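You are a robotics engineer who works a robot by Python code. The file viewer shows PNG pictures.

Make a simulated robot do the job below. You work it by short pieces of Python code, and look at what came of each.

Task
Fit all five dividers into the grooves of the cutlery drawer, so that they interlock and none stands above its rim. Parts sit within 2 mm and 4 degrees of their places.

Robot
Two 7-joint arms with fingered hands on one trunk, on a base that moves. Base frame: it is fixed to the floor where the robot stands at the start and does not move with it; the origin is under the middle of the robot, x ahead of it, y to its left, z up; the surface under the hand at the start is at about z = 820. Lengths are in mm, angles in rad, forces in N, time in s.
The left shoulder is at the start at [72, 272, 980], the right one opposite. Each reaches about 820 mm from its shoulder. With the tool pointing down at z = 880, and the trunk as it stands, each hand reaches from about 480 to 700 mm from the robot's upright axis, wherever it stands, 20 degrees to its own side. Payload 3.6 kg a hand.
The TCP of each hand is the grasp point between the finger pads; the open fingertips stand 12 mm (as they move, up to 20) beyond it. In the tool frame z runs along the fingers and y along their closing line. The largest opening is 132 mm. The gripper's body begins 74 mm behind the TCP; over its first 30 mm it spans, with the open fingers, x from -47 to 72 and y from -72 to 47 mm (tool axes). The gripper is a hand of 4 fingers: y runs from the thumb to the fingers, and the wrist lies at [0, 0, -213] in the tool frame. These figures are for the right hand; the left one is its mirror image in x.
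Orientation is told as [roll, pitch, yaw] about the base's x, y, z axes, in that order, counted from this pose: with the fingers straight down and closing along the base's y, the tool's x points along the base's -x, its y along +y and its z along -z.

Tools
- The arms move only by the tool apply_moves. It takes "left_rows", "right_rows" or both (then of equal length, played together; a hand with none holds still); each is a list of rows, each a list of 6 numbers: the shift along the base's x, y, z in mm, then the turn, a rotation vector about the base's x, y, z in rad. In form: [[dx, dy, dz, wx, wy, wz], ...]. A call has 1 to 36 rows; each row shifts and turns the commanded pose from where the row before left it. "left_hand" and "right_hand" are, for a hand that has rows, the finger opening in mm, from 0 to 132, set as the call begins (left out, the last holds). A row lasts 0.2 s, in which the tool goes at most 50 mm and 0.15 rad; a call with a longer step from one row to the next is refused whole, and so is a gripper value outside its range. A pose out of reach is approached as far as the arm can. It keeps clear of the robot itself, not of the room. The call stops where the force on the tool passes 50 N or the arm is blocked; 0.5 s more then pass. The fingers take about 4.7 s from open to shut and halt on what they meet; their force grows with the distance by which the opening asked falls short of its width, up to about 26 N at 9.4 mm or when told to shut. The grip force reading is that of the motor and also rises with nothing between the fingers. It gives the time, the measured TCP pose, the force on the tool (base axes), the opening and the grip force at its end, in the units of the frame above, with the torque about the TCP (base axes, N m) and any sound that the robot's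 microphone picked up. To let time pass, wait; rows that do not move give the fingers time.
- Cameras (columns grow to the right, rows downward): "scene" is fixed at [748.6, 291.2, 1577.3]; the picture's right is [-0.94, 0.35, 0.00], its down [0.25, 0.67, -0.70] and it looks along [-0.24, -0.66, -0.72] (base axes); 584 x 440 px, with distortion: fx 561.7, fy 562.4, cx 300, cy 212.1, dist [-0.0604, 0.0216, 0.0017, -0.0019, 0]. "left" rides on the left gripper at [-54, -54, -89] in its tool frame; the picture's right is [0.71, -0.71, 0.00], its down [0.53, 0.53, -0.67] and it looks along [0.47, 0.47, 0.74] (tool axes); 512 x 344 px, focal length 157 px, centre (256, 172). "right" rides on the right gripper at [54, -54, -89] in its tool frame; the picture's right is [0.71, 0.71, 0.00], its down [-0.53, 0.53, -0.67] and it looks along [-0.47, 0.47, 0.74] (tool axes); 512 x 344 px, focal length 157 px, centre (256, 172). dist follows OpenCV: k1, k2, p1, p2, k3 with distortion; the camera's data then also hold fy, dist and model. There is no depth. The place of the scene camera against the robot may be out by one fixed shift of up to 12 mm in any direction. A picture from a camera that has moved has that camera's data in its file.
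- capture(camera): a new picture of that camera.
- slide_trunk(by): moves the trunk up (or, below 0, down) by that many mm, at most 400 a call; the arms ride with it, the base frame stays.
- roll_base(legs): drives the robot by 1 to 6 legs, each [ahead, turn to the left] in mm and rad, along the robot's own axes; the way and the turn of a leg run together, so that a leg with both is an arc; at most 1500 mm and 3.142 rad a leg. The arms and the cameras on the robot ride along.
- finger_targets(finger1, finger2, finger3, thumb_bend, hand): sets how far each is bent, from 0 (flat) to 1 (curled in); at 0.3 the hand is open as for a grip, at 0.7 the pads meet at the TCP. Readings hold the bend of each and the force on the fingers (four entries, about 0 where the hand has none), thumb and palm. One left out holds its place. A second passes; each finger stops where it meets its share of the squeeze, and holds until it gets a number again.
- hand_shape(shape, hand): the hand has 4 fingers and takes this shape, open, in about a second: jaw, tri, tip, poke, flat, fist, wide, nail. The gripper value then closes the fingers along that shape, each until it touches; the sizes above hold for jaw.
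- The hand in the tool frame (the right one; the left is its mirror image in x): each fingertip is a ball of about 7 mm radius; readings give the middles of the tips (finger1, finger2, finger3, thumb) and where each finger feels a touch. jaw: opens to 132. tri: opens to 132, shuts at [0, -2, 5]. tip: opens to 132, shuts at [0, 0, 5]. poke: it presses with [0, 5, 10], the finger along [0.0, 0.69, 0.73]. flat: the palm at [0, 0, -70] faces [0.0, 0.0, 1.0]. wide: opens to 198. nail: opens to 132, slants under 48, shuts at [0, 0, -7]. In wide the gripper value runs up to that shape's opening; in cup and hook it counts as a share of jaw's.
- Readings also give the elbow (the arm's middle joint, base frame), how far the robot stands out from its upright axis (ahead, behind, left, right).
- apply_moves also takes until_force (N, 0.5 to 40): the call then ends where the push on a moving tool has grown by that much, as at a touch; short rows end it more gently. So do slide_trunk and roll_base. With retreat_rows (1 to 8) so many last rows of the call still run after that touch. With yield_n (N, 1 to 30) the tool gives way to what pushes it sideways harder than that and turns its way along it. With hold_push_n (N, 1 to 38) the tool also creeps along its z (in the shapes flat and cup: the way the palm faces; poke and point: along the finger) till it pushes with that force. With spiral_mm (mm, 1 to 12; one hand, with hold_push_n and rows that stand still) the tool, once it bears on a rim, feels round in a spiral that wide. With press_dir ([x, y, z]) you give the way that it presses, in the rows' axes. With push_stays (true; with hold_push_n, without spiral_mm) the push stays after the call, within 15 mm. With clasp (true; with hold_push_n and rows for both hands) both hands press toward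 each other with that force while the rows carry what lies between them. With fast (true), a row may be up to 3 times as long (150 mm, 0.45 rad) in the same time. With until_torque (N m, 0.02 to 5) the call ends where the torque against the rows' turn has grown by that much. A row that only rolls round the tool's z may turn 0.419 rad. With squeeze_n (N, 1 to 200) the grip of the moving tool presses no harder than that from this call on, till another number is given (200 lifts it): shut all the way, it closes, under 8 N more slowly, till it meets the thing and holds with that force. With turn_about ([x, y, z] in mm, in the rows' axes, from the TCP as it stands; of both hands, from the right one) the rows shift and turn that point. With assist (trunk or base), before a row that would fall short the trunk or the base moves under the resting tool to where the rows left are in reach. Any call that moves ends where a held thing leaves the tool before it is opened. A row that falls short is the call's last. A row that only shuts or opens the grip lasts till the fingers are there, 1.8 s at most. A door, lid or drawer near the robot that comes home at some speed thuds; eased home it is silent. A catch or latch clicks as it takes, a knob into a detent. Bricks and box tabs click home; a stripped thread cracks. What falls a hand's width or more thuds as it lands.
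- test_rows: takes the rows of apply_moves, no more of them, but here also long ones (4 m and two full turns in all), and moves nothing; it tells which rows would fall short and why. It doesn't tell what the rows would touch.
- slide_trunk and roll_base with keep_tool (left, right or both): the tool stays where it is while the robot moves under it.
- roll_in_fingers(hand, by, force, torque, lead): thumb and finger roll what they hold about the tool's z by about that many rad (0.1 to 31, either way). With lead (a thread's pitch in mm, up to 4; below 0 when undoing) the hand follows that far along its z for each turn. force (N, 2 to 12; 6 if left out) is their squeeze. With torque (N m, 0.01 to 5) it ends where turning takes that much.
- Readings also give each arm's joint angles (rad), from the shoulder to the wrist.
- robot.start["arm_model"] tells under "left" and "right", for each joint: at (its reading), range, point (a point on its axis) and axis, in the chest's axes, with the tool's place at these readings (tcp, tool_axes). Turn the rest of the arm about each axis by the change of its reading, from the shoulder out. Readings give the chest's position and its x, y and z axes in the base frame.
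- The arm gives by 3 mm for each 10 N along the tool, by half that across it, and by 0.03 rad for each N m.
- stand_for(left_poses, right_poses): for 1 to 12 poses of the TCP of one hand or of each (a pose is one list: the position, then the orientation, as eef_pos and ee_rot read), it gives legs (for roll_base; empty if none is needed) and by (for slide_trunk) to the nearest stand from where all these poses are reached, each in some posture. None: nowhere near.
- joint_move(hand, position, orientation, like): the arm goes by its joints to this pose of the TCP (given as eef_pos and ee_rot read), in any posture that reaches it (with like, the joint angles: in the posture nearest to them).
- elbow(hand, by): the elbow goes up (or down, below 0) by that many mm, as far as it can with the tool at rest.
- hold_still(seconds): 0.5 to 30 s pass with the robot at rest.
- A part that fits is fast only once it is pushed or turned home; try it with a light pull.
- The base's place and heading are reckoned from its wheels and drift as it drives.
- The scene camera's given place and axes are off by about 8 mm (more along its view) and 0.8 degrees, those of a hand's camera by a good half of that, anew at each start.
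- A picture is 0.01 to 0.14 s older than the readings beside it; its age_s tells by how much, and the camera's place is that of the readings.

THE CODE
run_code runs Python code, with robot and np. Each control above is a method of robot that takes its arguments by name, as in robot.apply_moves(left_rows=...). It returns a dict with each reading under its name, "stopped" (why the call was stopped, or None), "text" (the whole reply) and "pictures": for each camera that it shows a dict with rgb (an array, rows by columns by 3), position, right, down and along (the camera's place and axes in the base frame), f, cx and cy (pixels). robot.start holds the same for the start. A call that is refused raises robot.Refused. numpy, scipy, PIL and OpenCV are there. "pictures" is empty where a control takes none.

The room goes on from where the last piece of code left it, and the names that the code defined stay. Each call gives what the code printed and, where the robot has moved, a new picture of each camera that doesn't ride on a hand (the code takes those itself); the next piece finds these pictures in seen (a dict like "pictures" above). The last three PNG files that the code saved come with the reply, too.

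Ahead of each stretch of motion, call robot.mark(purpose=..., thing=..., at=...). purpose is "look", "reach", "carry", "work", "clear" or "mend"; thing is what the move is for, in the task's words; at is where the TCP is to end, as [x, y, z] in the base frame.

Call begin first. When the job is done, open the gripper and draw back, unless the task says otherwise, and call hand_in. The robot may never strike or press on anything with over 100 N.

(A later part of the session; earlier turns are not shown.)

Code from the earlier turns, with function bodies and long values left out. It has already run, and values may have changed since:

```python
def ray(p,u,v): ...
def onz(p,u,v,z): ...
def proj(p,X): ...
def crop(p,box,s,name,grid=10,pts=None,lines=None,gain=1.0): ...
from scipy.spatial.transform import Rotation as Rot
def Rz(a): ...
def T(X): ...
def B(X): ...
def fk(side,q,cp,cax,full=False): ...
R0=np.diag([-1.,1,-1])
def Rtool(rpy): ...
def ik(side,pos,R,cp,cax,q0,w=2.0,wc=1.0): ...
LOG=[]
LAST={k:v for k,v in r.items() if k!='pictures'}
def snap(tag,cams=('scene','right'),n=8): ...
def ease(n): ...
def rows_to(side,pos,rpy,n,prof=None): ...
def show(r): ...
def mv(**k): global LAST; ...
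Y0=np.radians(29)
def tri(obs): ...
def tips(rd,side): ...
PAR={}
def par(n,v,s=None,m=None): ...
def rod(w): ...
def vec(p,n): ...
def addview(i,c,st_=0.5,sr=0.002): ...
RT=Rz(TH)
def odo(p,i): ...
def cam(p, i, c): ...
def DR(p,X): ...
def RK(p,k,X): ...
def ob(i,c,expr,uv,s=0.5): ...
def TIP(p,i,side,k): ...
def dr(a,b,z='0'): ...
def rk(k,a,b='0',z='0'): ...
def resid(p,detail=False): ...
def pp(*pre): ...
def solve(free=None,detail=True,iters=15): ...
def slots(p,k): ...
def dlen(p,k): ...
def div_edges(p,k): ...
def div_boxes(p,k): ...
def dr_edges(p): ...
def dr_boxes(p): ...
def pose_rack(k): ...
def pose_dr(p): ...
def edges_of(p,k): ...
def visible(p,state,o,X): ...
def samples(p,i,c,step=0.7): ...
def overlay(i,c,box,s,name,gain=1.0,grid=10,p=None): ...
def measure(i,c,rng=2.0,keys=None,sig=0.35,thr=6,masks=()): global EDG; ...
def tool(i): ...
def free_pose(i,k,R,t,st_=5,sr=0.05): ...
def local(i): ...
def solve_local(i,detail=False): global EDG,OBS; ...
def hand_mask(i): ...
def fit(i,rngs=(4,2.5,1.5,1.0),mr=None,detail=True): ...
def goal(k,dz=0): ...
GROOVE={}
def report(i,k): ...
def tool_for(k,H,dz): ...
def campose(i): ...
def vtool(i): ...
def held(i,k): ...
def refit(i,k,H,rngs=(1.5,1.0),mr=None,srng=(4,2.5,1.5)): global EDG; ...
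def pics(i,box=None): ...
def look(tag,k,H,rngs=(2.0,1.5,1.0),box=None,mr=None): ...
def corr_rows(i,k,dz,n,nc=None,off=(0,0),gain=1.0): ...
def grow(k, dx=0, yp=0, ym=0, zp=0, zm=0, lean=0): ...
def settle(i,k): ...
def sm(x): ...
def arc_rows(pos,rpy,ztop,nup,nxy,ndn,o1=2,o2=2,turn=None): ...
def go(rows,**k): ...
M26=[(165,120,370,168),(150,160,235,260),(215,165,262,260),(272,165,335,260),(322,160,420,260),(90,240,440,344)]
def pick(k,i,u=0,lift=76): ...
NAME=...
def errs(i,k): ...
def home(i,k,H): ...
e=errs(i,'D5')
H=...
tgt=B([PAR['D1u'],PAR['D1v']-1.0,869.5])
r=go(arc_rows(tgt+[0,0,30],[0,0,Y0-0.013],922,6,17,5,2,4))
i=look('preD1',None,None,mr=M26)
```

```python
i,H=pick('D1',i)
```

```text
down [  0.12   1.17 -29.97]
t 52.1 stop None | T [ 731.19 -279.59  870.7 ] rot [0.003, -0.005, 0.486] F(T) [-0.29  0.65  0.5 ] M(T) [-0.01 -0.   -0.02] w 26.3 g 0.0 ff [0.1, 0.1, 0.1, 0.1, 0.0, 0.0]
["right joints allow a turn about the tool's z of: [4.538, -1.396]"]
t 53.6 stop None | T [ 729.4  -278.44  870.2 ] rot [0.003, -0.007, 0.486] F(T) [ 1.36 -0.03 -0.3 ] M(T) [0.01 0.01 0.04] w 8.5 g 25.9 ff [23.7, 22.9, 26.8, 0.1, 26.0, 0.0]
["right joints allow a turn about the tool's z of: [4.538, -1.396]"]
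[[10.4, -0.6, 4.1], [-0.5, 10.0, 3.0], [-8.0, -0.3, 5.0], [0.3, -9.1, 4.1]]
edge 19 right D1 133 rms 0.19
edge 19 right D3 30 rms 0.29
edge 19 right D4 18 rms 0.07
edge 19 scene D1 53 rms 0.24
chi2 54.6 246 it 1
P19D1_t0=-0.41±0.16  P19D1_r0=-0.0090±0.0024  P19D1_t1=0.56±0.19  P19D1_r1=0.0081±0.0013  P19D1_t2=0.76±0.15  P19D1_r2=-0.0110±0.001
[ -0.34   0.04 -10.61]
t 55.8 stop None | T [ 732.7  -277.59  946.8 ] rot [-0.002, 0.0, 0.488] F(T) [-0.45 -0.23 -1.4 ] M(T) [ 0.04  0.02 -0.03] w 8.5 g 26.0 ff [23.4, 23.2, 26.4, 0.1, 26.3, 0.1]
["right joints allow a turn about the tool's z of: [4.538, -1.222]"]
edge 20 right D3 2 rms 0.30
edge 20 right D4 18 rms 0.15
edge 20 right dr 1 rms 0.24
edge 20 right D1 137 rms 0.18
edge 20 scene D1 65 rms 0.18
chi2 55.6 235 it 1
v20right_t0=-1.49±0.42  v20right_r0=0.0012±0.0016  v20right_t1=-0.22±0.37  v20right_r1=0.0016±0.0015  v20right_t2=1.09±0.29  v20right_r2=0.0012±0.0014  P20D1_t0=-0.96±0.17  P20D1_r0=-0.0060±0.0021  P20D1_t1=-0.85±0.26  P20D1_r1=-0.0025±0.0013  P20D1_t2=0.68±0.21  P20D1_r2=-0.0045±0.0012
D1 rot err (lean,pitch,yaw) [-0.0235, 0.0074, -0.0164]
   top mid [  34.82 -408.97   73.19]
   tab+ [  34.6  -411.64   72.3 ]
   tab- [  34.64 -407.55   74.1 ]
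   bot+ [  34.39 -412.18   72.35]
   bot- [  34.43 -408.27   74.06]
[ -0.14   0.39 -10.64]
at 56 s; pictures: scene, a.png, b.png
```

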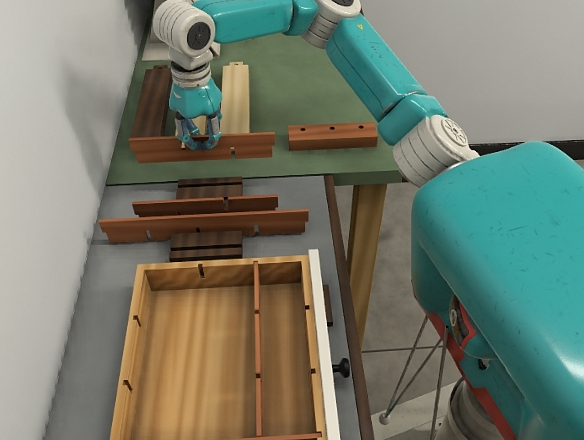

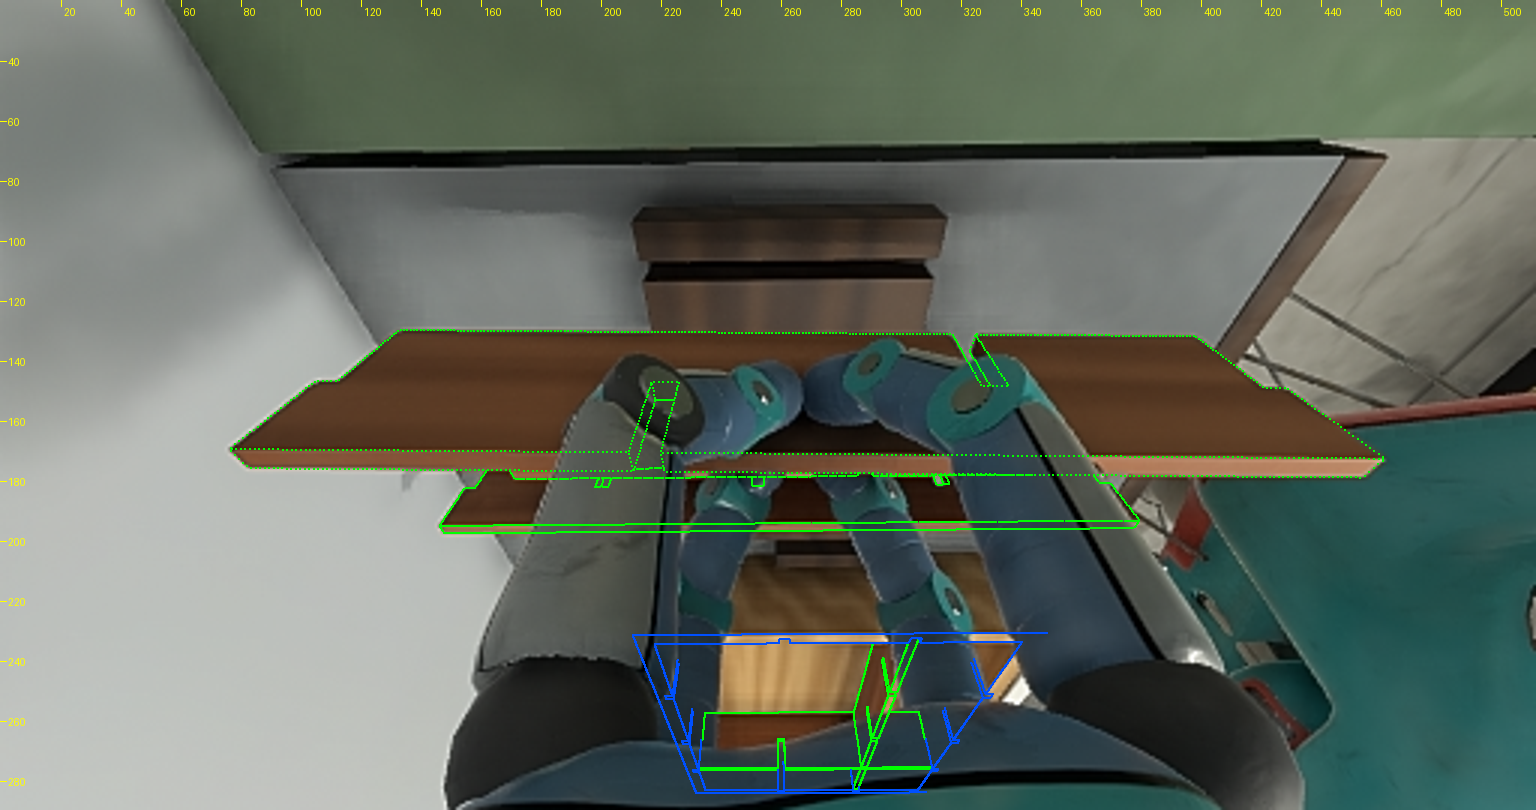

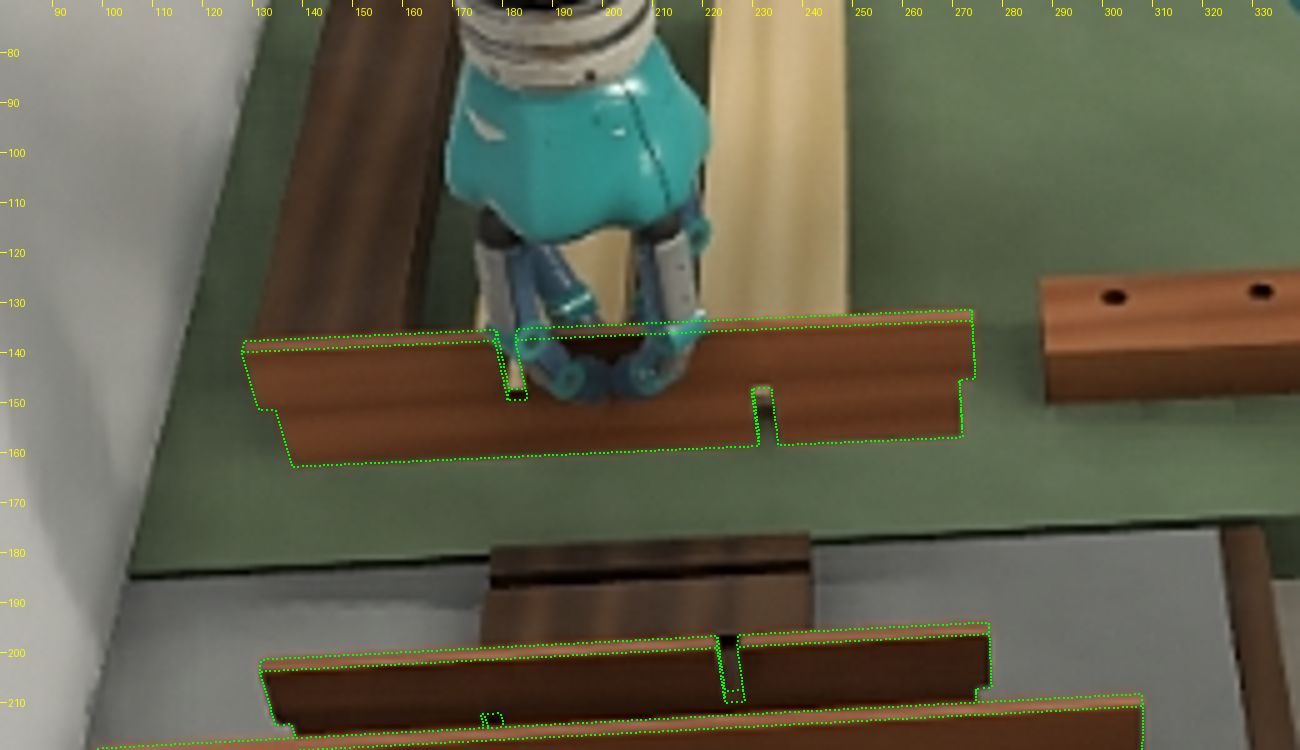

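```python
pos,rpy=tool_for('D1',H,60); pos=pos+B([1.0,0.3,0])
r=go(arc_rows(pos,rpy,0,0,15,6,0,6))
i=look('hoverD1','D1',H); H=held(i,'D1'); print(H[1],r['right_joint angles'],r['chest position'])
```

```text
rows 15 max step 41.05831492108265 0.0029154160791321723
t 59.3 stop None | T [702.38 132.54 933.7 ] rot [0.01, -0.025, 0.506] F(T) [ 0.34 -0.11 -0.3 ] M(T) [ 0.01 -0.02 -0.01] w 8.5 g 25.6 ff [23.7, 23.8, 25.9, 0.0, 26.1, 0.0]
["right joints allow a turn about the tool's z of: [4.363, -2.094]"]
edge 21 right D2 55 rms 0.24
edge 21 right D5 4 rms 0.14
edge 21 right dr 98 rms 0.12
edge 21 right D1 145 rms 0.18
edge 21 scene D1 67 rms 0.16
chi2 74.2 381 it 0
v21right_t0=-1.53±0.14  v21right_r0=-0.0000±0.00073  v21right_t1=-0.47±0.11  v21right_r1=-0.0029±0.00066  v21right_t2=-0.12±0.046  v21right_r2=0.0001±0.0004  P21D1_t0=0.33±0.095  P21D1_r0=-0.0023±0.0013  P21D1_t1=-0.12±0.063  P21D1_r1=0.0010±0.00065  P21D1_t2=0.0887±0.063  P21D1_r2=0.0006±0.00049
D1 rot err (lean,pitch,yaw) [-0.0011, -0.0052, 0.0005]
   top mid [-0.82 -0.86 59.36]
   tab+ [-0.68 -0.82 60.01]
   tab- [-0.68 -0.96 58.71]
   bot+ [-0.54 -0.86 59.98]
   bot- [-0.54 -0.98 58.74]
[ -0.37   0.2  -10.66] [2.292, 0.73, -1.693, 1.44, 2.201, -1.464, -0.995] [255.7, 0.2, 948.9]
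at 59 s; pictures: scene, a.png, b.png
```

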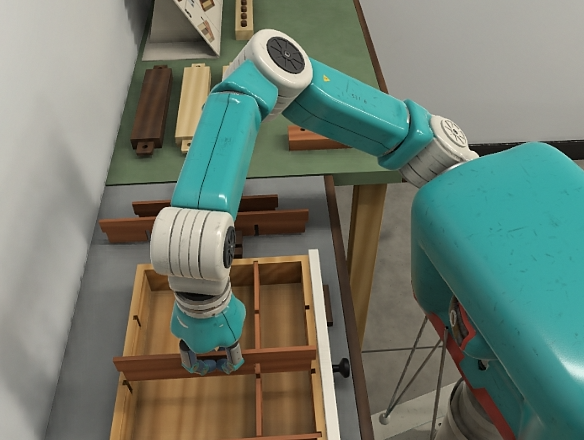

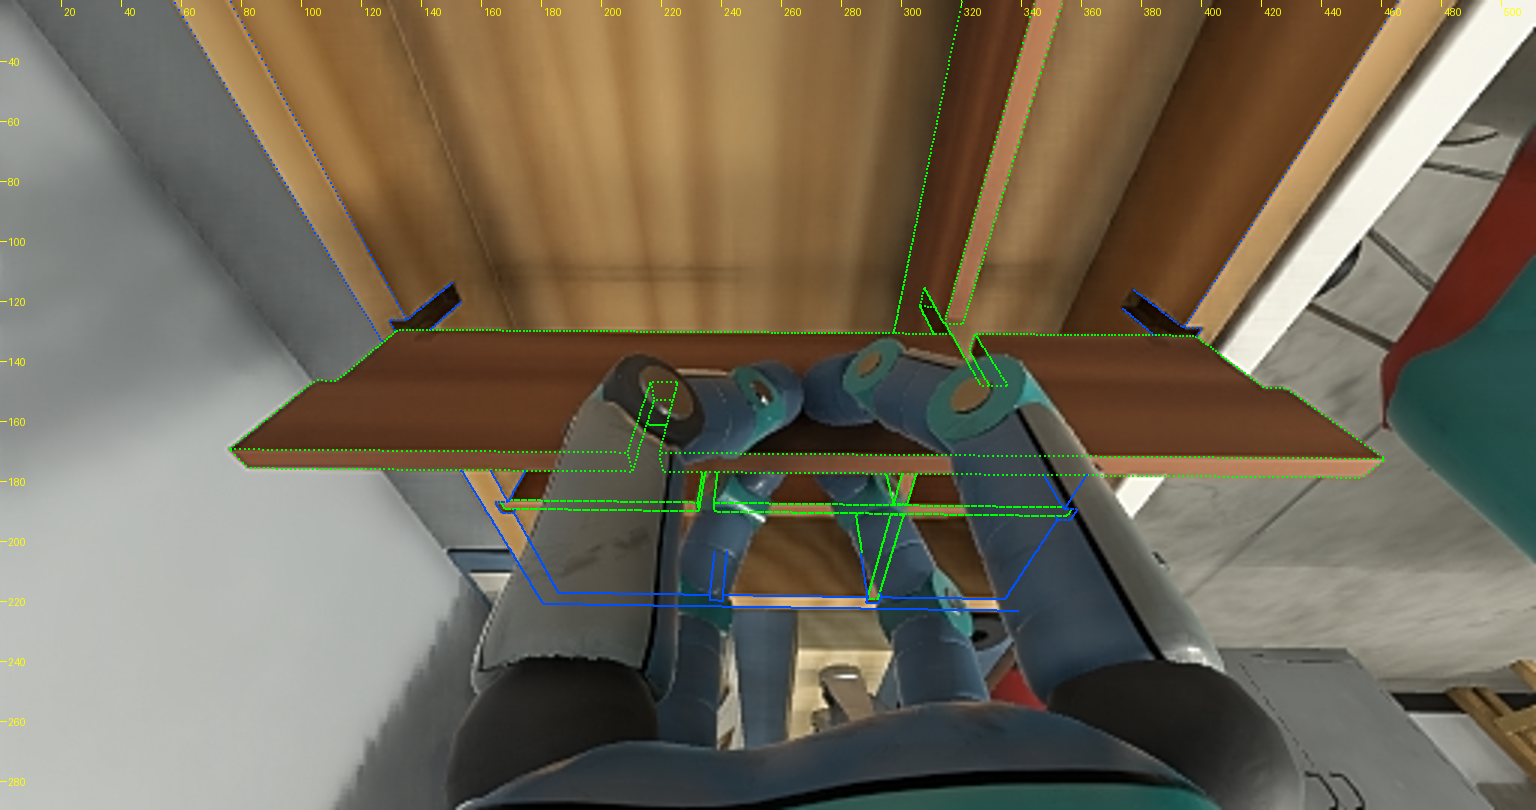

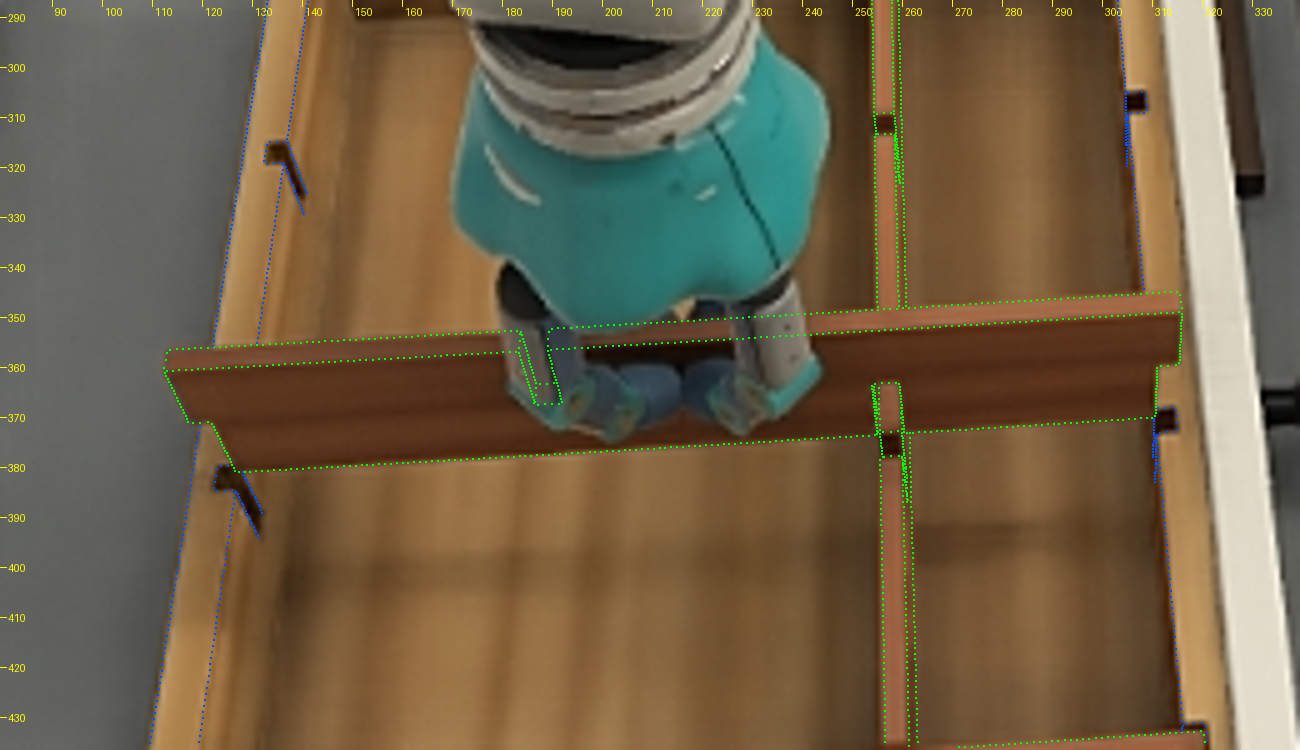

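```python
def enter(i,k,H,oy=0.1,g=0.7):
    e=errs(i,k); dx=-g*e[:,0].mean(); yp=-g*(e[0,1]-oy); ym=-g*(e[1,1]-oy); dz=e[:,2].mean()-21.5
    r=mv(right_rows=[grow(k,dx,yp,ym,-1,-1)]+[grow(k,0,0,0,-(dz-1)/3,-(dz-1)/3)]*3,until_force=4)
    i=look('in'+k,k,H); H=held(i,k); e=errs(i,k)
    if r['stopped'] is None and e[:,2].max()<24.5: return home(i,k,H)
    return i,H
robot.mark(purpose='work',thing='second short divider into its grooves',at=[float(x) for x in tool_for('D1',H,-2)[0]])
r=mv(right_rows=corr_rows(i,'D1',29.5,9,2,off=(0,0.15)),until_force=4)
i=look('tabsD1','D1',H); H=held(i,'D1'); e=errs(i,'D1')
if r['stopped'] is None and np.abs(e[:,:2]).max()<1.0 and abs(e[:,2]-29.5).max()<1.8: i,H=enter(i,'D1',H)
```

```text
step [  0.78   1.01 -29.86] [0.0012, 0.0052, -0.0005]
t 61.6 stop None | T [703.37 131.99 902.3 ] rot [0.018, -0.018, 0.505] F(T) [-0.08 -0.44 -0.6 ] M(T) [-0.03 -0.02  0.01] w 8.4 g 26.3 ff [24.1, 23.9, 25.8, 0.0, 25.6, 0.1]
["right joints allow a turn about the tool's z of: [4.363, -2.094]"]
edge 22 right D2 53 rms 0.25
edge 22 right D5 8 rms 0.09
edge 22 right dr 85 rms 0.10
edge 22 right D1 122 rms 0.21
edge 22 scene D1 56 rms 0.18
chi2 75.9 336 it 1
v22right_t0=-2.04±0.1  v22right_r0=-0.0009±0.00065  v22right_t1=-1.07±0.1  v22right_r1=0.0001±0.00052  v22right_t2=0.55±0.036  v22right_r2=-0.0001±0.00047  P22D1_t0=0.17±0.14  P22D1_r0=0.0006±0.0014  P22D1_t1=-0.15±0.078  P22D1_r1=0.0053±0.00074  P22D1_t2=-0.0580±0.066  P22D1_r2=-0.0007±0.00059
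D1 rot err (lean,pitch,yaw) [-0.0003, 0.0103, -0.0003]
   top mid [-0.02 -0.34 29.51]
   tab+ [-0.3  -0.39 28.23]
   tab- [-0.29 -0.3  30.78]
   bot+ [-0.58 -0.4  28.29]
   bot- [-0.57 -0.31 30.73]
t 62.9 stop None | T [704.12 133.35 895.3 ] rot [0.016, -0.018, 0.505] F(T) [-0.92 -0.06  0.3 ] M(T) [0.01 0.   0.05] w 8.4 g 26.5 ff [24.9, 23.9, 26.3, 0.0, 25.4, 0.0]
["right joints allow a turn about the tool's z of: [4.363, -2.094]"]
edge 23 right D2 52 rms 0.17
edge 23 right D5 10 rms 0.14
edge 23 right dr 91 rms 0.12
edge 23 right D1 124 rms 0.18
edge 23 scene D1 53 rms 0.20
chi2 65.6 342 it 1
v23right_t0=-2.14±0.094  v23right_r0=-0.0017±0.00064  v23right_t1=-1.38±0.088  v23right_r1=0.0006±0.0005  v23right_t2=-0.60±0.037  v23right_r2=-0.0002±0.00039  P23D1_t0=-0.0351±0.15  P23D1_r0=0.0008±0.0014  P23D1_t1=-0.18±0.065  P23D1_r1=-0.0005±0.00075  P23D1_t2=0.0804±0.063  P23D1_r2=0.0002±0.00059
D1 rot err (lean,pitch,yaw) [0.0003, 0.0094, 0.0003]
   top mid [ 0.79  0.58 22.44]
   tab+ [ 0.53  0.62 21.27]
   tab- [ 0.54  0.56 23.61]
   bot+ [ 0.28  0.63 21.32]
   bot- [ 0.29  0.57 23.56]
t 65.5 stop stopped in row 10 (right hand): the force on the tool changed by as much as was asked; the commanded pose now lies on the row's line, as far along as the tool got | T [703.87 132.76 871.  ] rot [0.016, -0.018, 0.505] F(T) [ 0.47 -0.18  2.4 ] M(T) [ 0.01 -0.03  0.03] w 8.4 g 26.4 ff [26.5, 23.9, 28.0, 0.0, 26.3, 0.1]
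["right joints allow a turn about the tool's z of: [4.363, -2.094]", "stopped in row 10 (right hand): the force on the tool changed by as much as was asked; the commanded pose now lies on the row's line, as far along as the tool got"]
edge 24 right D2 62 rms 0.10
edge 24 right D5 15 rms 0.16
edge 24 right dr 119 rms 0.14
edge 24 right D1 110 rms 0.22
edge 24 scene D1 52 rms 0.22
chi2 83.8 370 it 1
v24right_t0=-1.92±0.078  v24right_r0=0.0013±0.00058  v24right_t1=0.0532±0.061  v24right_r1=0.0008±0.00041  v24right_t2=0.93±0.045  v24right_r2=0.0016±0.00028  P24D1_t0=-0.50±0.14  P24D1_r0=0.0001±0.0016  P24D1_t1=-0.11±0.063  P24D1_r1=-0.0104±0.00072  P24D1_t2=0.23±0.063  P24D1_r2=-0.0020±0.00057
D1 rot err (lean,pitch,yaw) [0.0011, -0.0001, -0.0]
   top mid [ 0.05  0.6  -1.89]
   tab+ [ 0.05  0.63 -1.87]
   tab- [ 0.05  0.63 -1.9 ]
   bot+ [ 0.06  0.66 -1.87]
   bot- [ 0.06  0.66 -1.9 ]
at 65 s; pictures: scene, a.png, b.png
```

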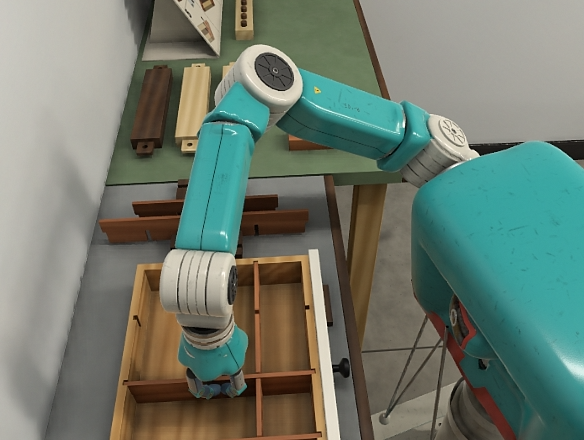

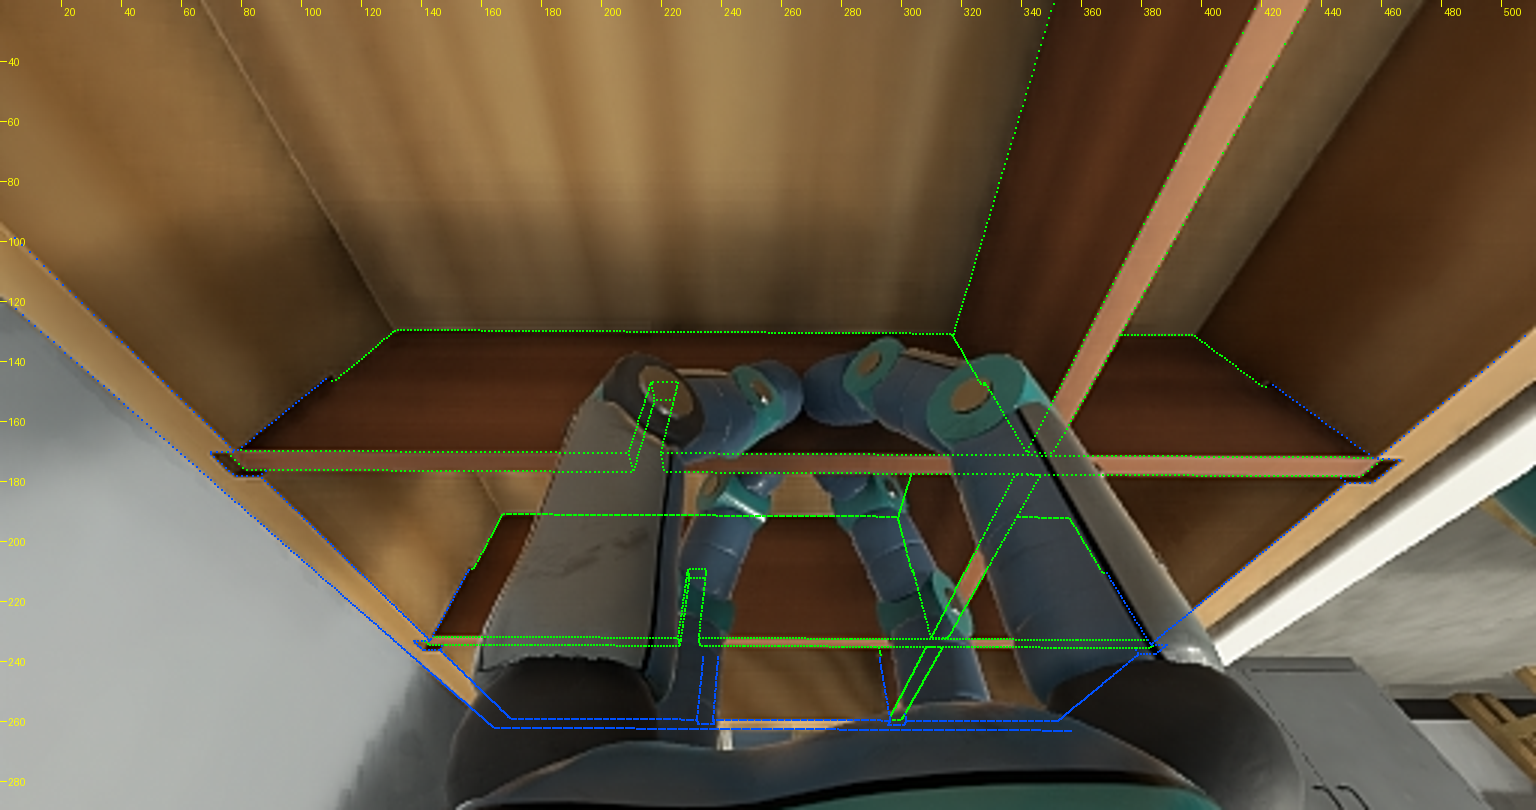

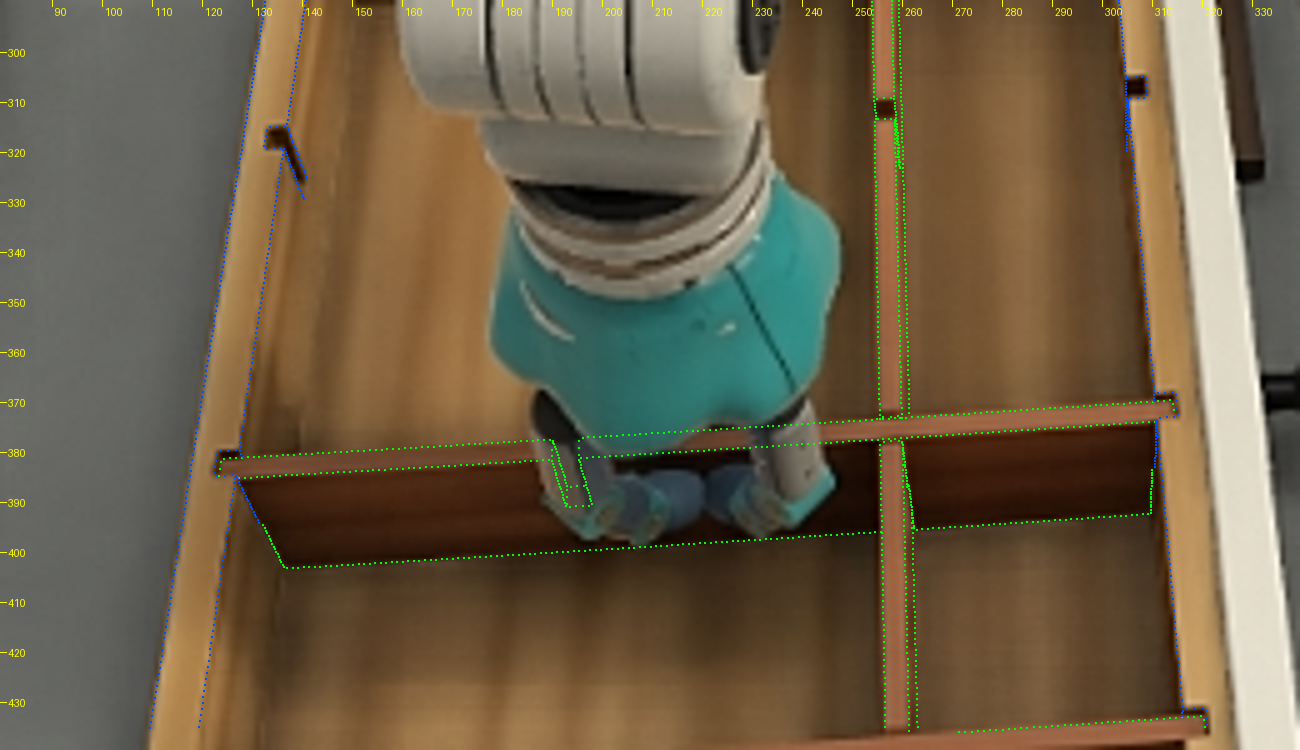

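```python
settle(i,'D1')
robot.mark(purpose='clear',thing='second short divider in its grooves',at=[float(x) for x in np.array(LAST['right_eef_pos'])+[0,0,50]])
r=mv(right_rows=[[0]*6],right_hand=26)
tgt=B([PAR['D3u'],PAR['D3v']-0.7,869.5])
robot.mark(purpose='reach',thing=NAME['D3'],at=[float(x) for x in tgt])
r=go(arc_rows(tgt+[0,0,30],[0,0,Y0-0.011],922,6,14,5,2,4))
i=look('preD3',None,None,mr=M26); print(vtool(i)[1],Rot.from_matrix(RT@vtool(i)[0]@R0.T).as_euler('xyz').round(4).tolist())
if r['stopped'] is None and np.linalg.norm(vtool(i)[1][:2]-[PAR['D3u'],PAR['D3v']])<3: i,H=pick('D3',i)
```

```text
t 66.8 stop None | T [703.65 133.53 870.4 ] rot [0.018, -0.018, 0.505] F(T) [-0.21 -0.37  0.5 ] M(T) [0.01 0.   0.02] w 25.5 g 0.1 ff [0.0, 0.0, 0.0, 0.0, 0.1, 0.0]
["right joints allow a turn about the tool's z of: [4.363, -2.094]"]
rows 19 max step 35.86246944112177 0.0029116313998326046
t 71.0 stop None | T [ 731.61 -203.42  900.3 ] rot [0.0, -0.003, 0.498] F(T) [ 0.06 -0.19 -0.2 ] M(T) [ 0.   -0.01  0.02] w 25.2 g 0.0 ff [0.0, 0.0, 0.0, 0.0, 0.0, 0.1]
["right joints allow a turn about the tool's z of: [4.538, -1.571]"]
edge 25 right D3 80 rms 0.16
edge 25 right D4 62 rms 0.13
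edge 25 right dr 3 rms 0.21
chi2 22.0 151 it 0
v25right_t0=-0.60±0.34  v25right_r0=0.0029±0.0011  v25right_t1=-0.14±0.17  v25right_r1=-0.0002±0.00096  v25right_t2=0.14±0.12  v25right_r2=0.0014±0.00073
[ 731.38 -202.04  899.52] [0.0028, -0.0045, 0.4983]
down [  0.85   0.47 -29.72]
t 72.4 stop None | T [ 731.64 -202.79  871.1 ] rot [0.0, -0.003, 0.498] F(T) [0.65 0.29 0.3 ] M(T) [ 0.03  0.01 -0.01] w 25.2 g 0.1 ff [0.1, 0.0, 0.0, 0.0, 0.0, 0.1]
["right joints allow a turn about the tool's z of: [4.538, -1.571]"]
t 73.7 stop None | T [ 731.54 -202.82  871.1 ] rot [0.0, -0.003, 0.498] F(T) [ 0.08 -0.29 -0.8 ] M(T) [ 0.02 -0.03 -0.03] w 6.5 g 26.2 ff [23.0, 24.2, 25.6, 0.0, 27.7, 0.0]
["right joints allow a turn about the tool's z of: [4.538, -1.571]"]
[[8.7, 0.0, 3.7], [0.0, 10.3, 6.0], [-10.8, -0.2, 4.8], [-0.3, -8.1, 5.4]]
edge 26 right D3 131 rms 0.20
edge 26 right D4 64 rms 0.17
edge 26 scene D3 33 rms 0.28
chi2 73.7 240 it 2
P26D3_t0=-0.43±0.21  P26D3_r0=-0.0227±0.0025  P26D3_t1=1.52±0.091  P26D3_r1=0.0069±0.00096  P26D3_t2=0.99±0.088  P26D3_r2=-0.0014±0.00077
[ -0.78   0.6  -10.45]
t 75.6 stop None | T [ 731.71 -201.94  947.1 ] rot [0.0, -0.003, 0.498] F(T) [-0.33  1.15 -0.6 ] M(T) [-0.02  0.01  0.03] w 6.5 g 26.4 ff [22.9, 24.2, 25.4, 0.0, 27.6, 0.0]
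["right joints allow a turn about the tool's z of: [4.538, -1.571]"]
edge 27 right D1 1 rms 0.13
edge 27 right D4 1 rms 0.09
edge 27 right dr 2 rms 0.12
edge 27 right D3 102 rms 0.16
edge 27 scene D3 71 rms 0.28
chi2 56.2 189 it 2
v27right_t0=-1.11±0.46  v27right_r0=-0.0007±0.0016  v27right_t1=-1.25±0.41  v27right_r1=0.0009±0.0018  v27right_t2=0.49±0.35  v27right_r2=0.0003±0.0018  P27D3_t0=-1.09±0.17  P27D3_r0=-0.0054±0.0026  P27D3_t1=-0.37±0.31  P27D3_r1=-0.0039±0.0016  P27D3_t2=0.63±0.28  P27D3_r2=-0.0018±0.0016
D3 rot err (lean,pitch,yaw) [-0.0046, -0.0402, 3.14]
   top mid [-34.13 231.87  72.58]
   tab+ [-282.62  232.71   72.22]
   tab- [214.52 232.38  72.95]
   bot+ [-271.34  233.39   72.25]
   bot- [203.4  233.08  72.94]
[ -0.65   0.93 -10.46]
at 76 s; pictures: scene, a.png, b.png
```

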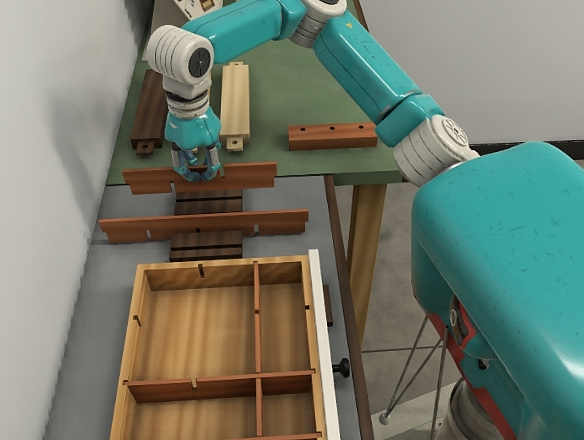

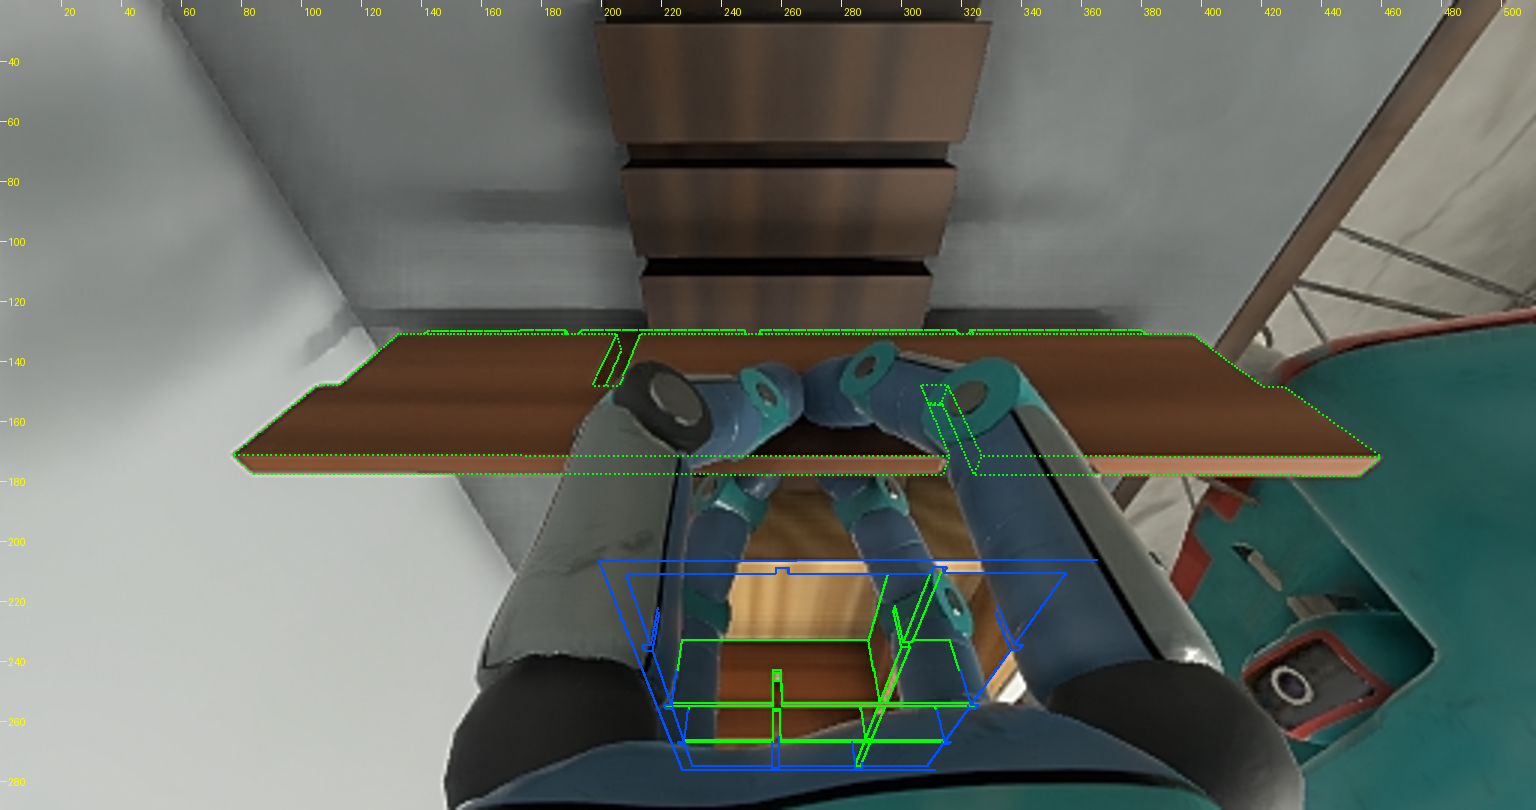

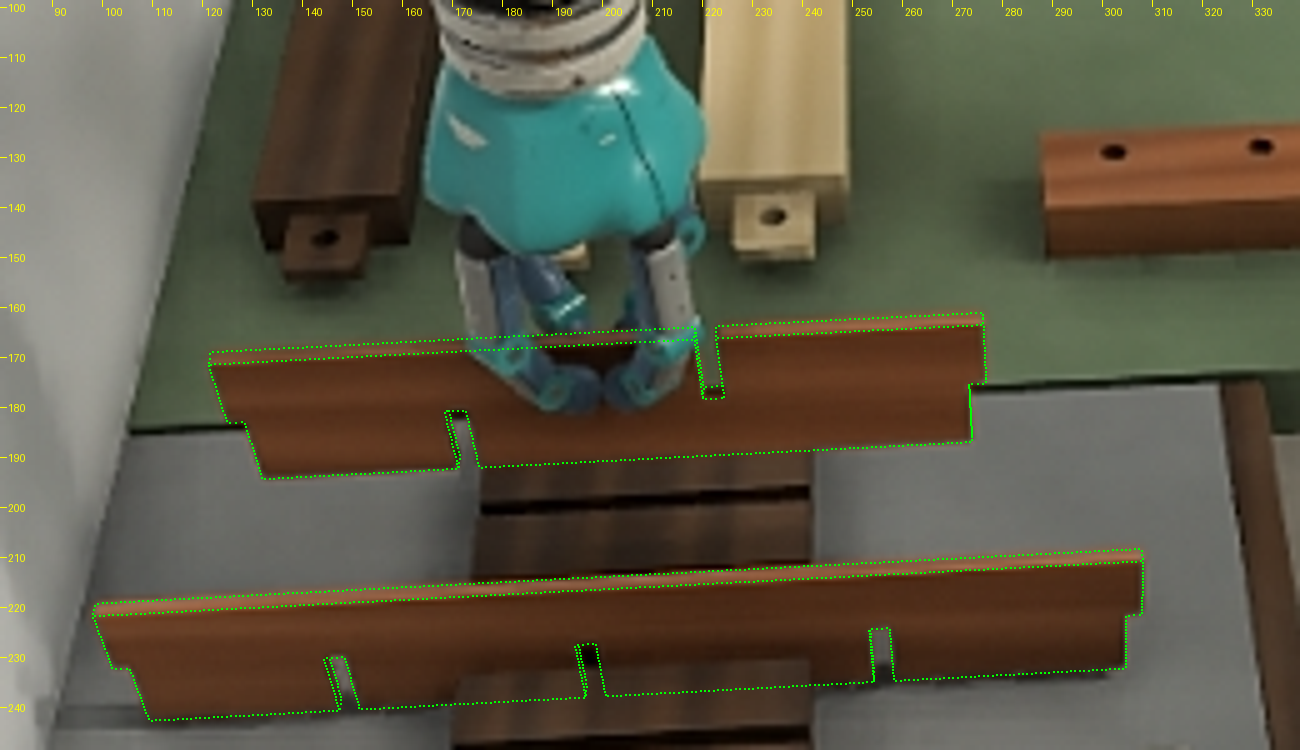

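```python
pos,rpy=tool_for('D3',H,60); pos=pos+B([1.0,0.5,0])
r=go(arc_rows(pos,rpy,0,0,32,7,0,7,turn=-np.pi))
i=look('hoverD3','D3',H); H=held(i,'D3'); print(H[1],r['right_joint angles'],r['chest position'])
```

```text
rows 32 max step 11.144646927788786 0.14695935484518693
t 82.5 stop None | T [702.65  34.72 933.  ] rot [0.012, -0.017, -2.643] F(T) [ 0.45  0.23 -0.6 ] M(T) [-0.    0.01  0.  ] w 6.5 g 25.9 ff [23.4, 24.3, 24.9, 0.1, 26.9, 0.1]
["right joints allow a turn about the tool's z of: [1.222, -5.236]"]
edge 28 right D2 54 rms 0.29
edge 28 right dr 91 rms 0.11
edge 28 right D3 132 rms 0.24
edge 28 scene D3 63 rms 0.22
chi2 100.9 352 it 2
v28right_t0=-1.10±0.13  v28right_r0=0.0001±0.001  v28right_t1=0.60±0.16  v28right_r1=-0.0002±0.00061  v28right_t2=0.11±0.052  v28right_r2=0.0015±0.00043  P28D3_t0=0.14±0.15  P28D3_r0=0.0019±0.0017  P28D3_t1=-0.11±0.11  P28D3_r1=0.0021±0.001  P28D3_t2=-0.0817±0.097  P28D3_r2=-0.0007±0.00087
D3 rot err (lean,pitch,yaw) [-0.0069, 0.0022, -0.0024]
   top mid [-1.39 -0.33 58.84]
   tab+ [-1.45 -0.81 58.57]
   tab- [-1.44 -0.22 59.11]
   bot+ [-1.5  -0.99 58.58]
   bot- [-1.5  -0.42 59.1 ]
[ -0.73   0.78 -10.37] [2.524, 0.932, -2.072, 1.684, 2.367, -1.328, 1.974] [255.9, -0.2, 951.9]
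at 82 s; pictures: scene, a.png, b.png
```

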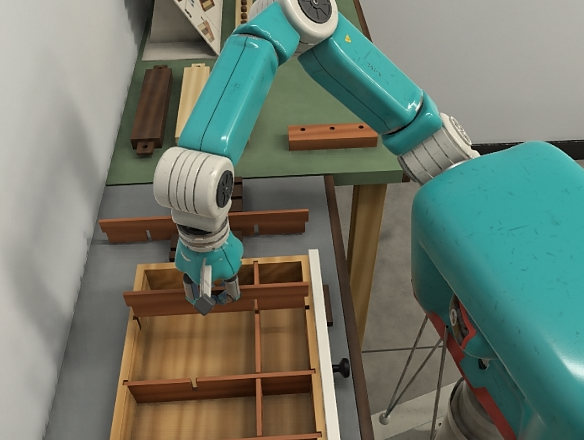

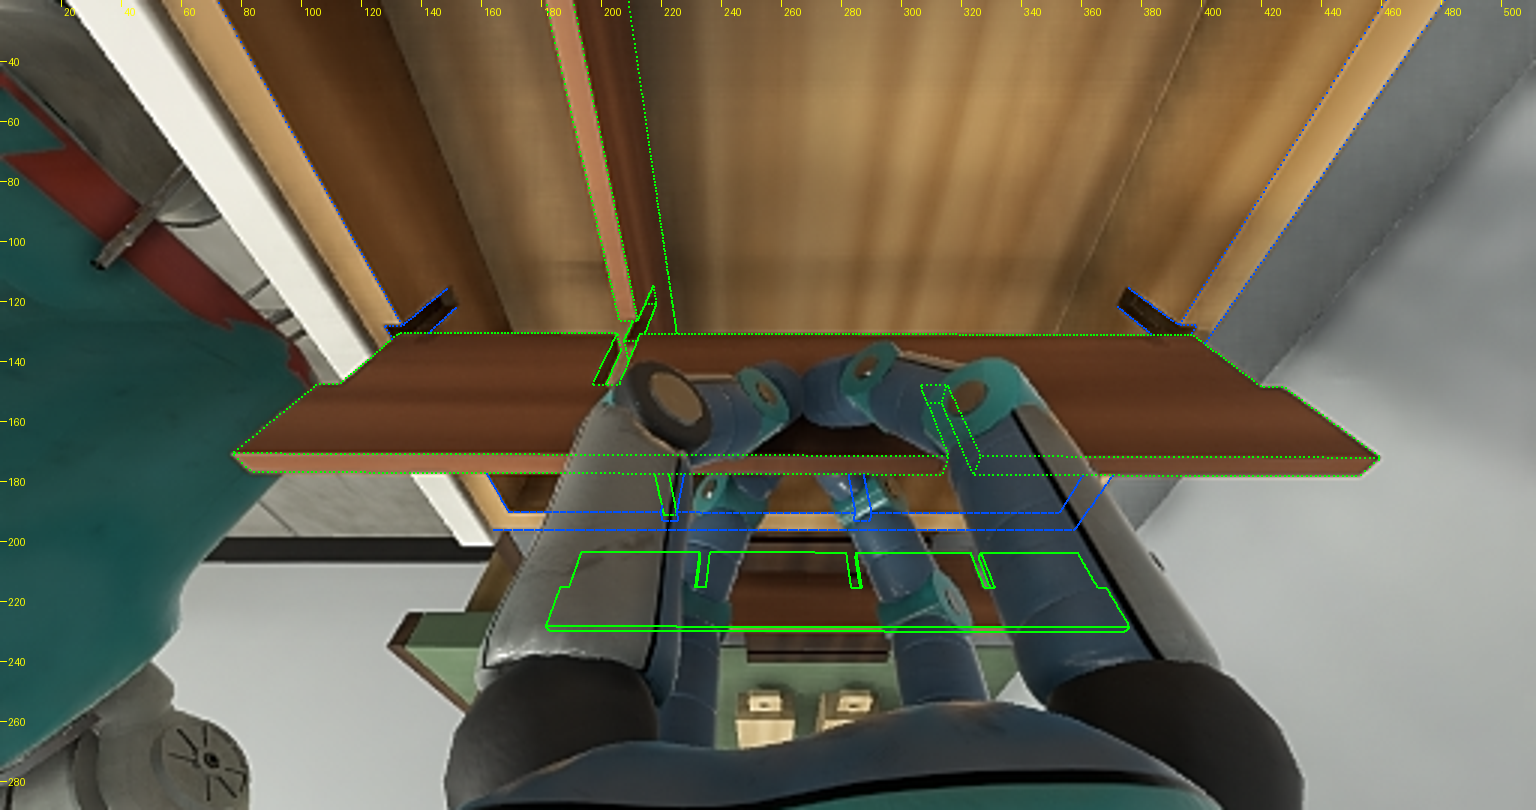

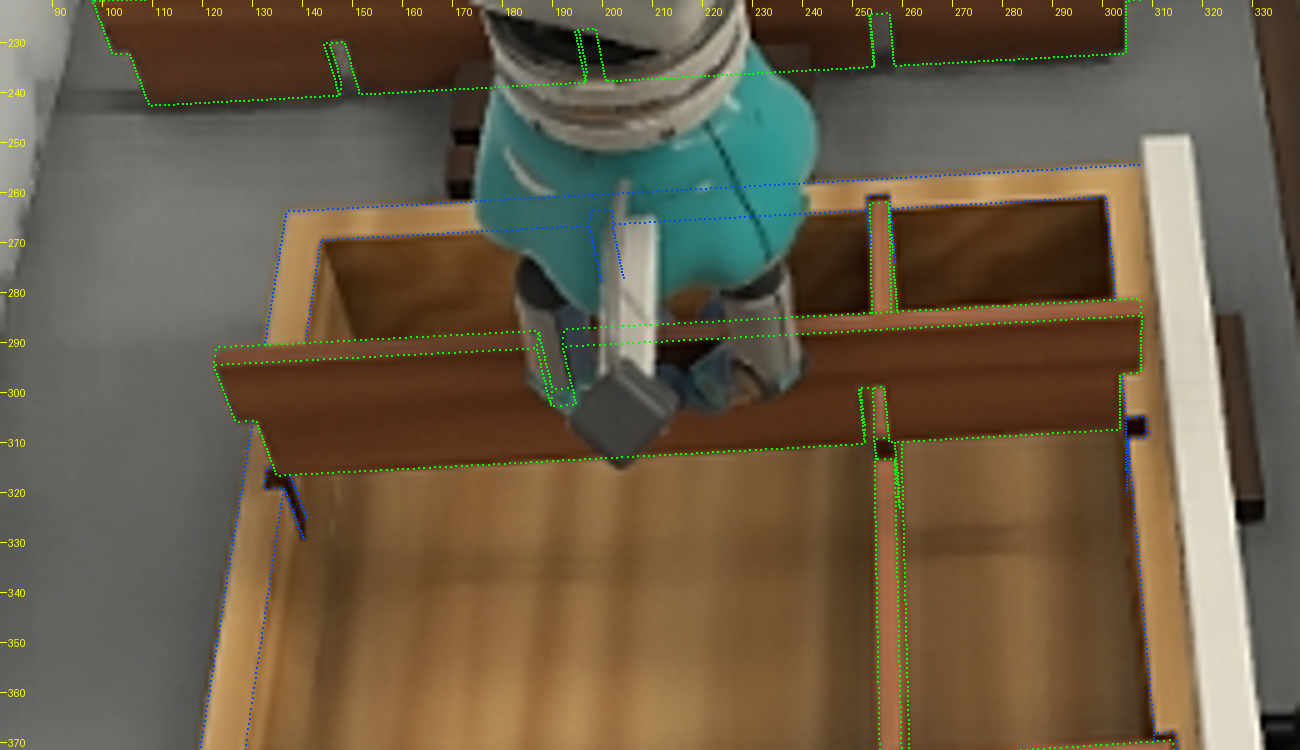

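```python
robot.mark(purpose='work',thing='third short divider into its grooves',at=[float(x) for x in tool_for('D3',H,-2)[0]])
r=mv(right_rows=corr_rows(i,'D3',29.5,9,2,off=(0,-0.1),gain=0.9),until_force=4)
i=look('tabsD3','D3',H); H=held(i,'D3'); e=errs(i,'D3')
if r['stopped'] is None and np.abs(e[:,:2]).max()<1.0 and abs(e[:,2]-29.5).max()<1.8: i,H=enter(i,'D3',H,oy=-0.1,g=0.6)
```

```text
step [ -1.27  -0.26 -29.34] [-0.0062, 0.0021, 0.0022]
t 84.8 stop None | T [701.24  33.48 903.4 ] rot [0.021, -0.024, -2.642] F(T) [-0.45 -0.96 -1.1 ] M(T) [-0.02 -0.01  0.  ] w 6.5 g 25.6 ff [23.4, 24.5, 25.0, 0.0, 27.1, 0.0]
["right joints allow a turn about the tool's z of: [1.222, -5.236]"]
edge 29 right D2 52 rms 0.16
edge 29 right dr 70 rms 0.10
edge 29 right D3 117 rms 0.20
edge 29 scene D3 49 rms 0.22
chi2 60.6 300 it 2
v29right_t0=-0.82±0.094  v29right_r0=-0.0002±0.0008  v29right_t1=-0.17±0.14  v29right_r1=-0.0010±0.00047  v29right_t2=-0.54±0.044  v29right_r2=0.0004±0.00063  P29D3_t0=0.12±0.22  P29D3_r0=-0.0001±0.0016  P29D3_t1=-0.0567±0.12  P29D3_r1=0.0011±0.0013  P29D3_t2=-0.0019±0.085  P29D3_r2=0.0007±0.0012
D3 rot err (lean,pitch,yaw) [0.0031, 0.0022, -0.0003]
   top mid [-0.33 -0.22 29.7 ]
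   tab+ [-0.39 -0.17 29.43]
   tab- [-0.39 -0.1  29.98]
   bot+ [-0.45 -0.09 29.44]
   bot- [-0.45 -0.02 29.96]
t 86.1 stop None | T [700.22  34.13 895.2 ] rot [0.017, -0.025, -2.642] F(T) [ 0.8  -1.33 -0.8 ] M(T) [ 0.04  0.02 -0.02] w 6.5 g 25.5 ff [24.0, 25.2, 25.6, 0.0, 27.2, 0.0]
["right joints allow a turn about the tool's z of: [1.222, -5.236]"]
edge 30 right D2 52 rms 0.23
edge 30 right dr 71 rms 0.18
edge 30 right D3 118 rms 0.21
edge 30 scene D3 45 rms 0.24
chi2 76.7 298 it 1
v30right_t0=-1.16±0.081  v30right_r0=-0.0005±0.00077  v30right_t1=0.74±0.13  v30right_r1=-0.0012±0.00042  v30right_t2=0.23±0.048  v30right_r2=-0.0006±0.00059  P30D3_t0=-0.27±0.27  P30D3_r0=0.0001±0.0016  P30D3_t1=-0.12±0.11  P30D3_r1=-0.0031±0.0014  P30D3_t2=0.0515±0.074  P30D3_r2=-0.0005±0.0013
D3 rot err (lean,pitch,yaw) [0.0025, -0.0016, -0.0018]
   top mid [ 0.1  -0.44 21.37]
   tab+ [ 0.14 -0.6  21.57]
   tab- [ 0.15 -0.15 21.18]
   bot+ [ 0.19 -0.53 21.56]
   bot- [ 0.19 -0.09 21.19]
t 88.8 stop stopped in row 11 (right hand): the force on the tool changed by as much as was asked; the commanded pose now lies on the row's line, as far along as the tool got | T [700.56  34.02 871.  ] rot [0.021, -0.025, -2.643] F(T) [ 0.37 -0.93  1.8 ] M(T) [-0.03 -0.02  0.  ] w 5.9 g 26.2 ff [24.5, 26.1, 26.6, 0.0, 27.5, 0.1]
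["right joints allow a turn about the tool's z of: [1.222, -5.236]", "stopped in row 11 (right hand): the force on the tool changed by as much as was asked; the commanded pose now lies on the row's line, as far along as the tool got"]
edge 31 right D2 58 rms 0.20
edge 31 right dr 104 rms 0.14
edge 31 right D3 109 rms 0.27
edge 31 scene D3 43 rms 0.20
chi2 81.4 326 it 2
v31right_t0=-2.25±0.053  v31right_r0=-0.0004±0.00078  v31right_t1=0.85±0.083  v31right_r1=-0.0007±0.00031  v31right_t2=-0.43±0.062  v31right_r2=0.0013±0.00031  P31D3_t0=0.21±0.28  P31D3_r0=-0.0011±0.0017  P31D3_t1=-0.0869±0.097  P31D3_r1=0.0003±0.0015  P31D3_t2=0.18±0.092  P31D3_r2=0.0006±0.0013
D3 rot err (lean,pitch,yaw) [0.0014, 0.0006, -0.0004]
   top mid [ 0.06 -0.35 -2.  ]
   tab+ [ 0.05 -0.36 -2.08]
   tab- [ 0.05 -0.27 -1.92]
   bot+ [ 0.03 -0.32 -2.07]
   bot- [ 0.03 -0.23 -1.93]
at 89 s; pictures: scene, a.png, b.png
```

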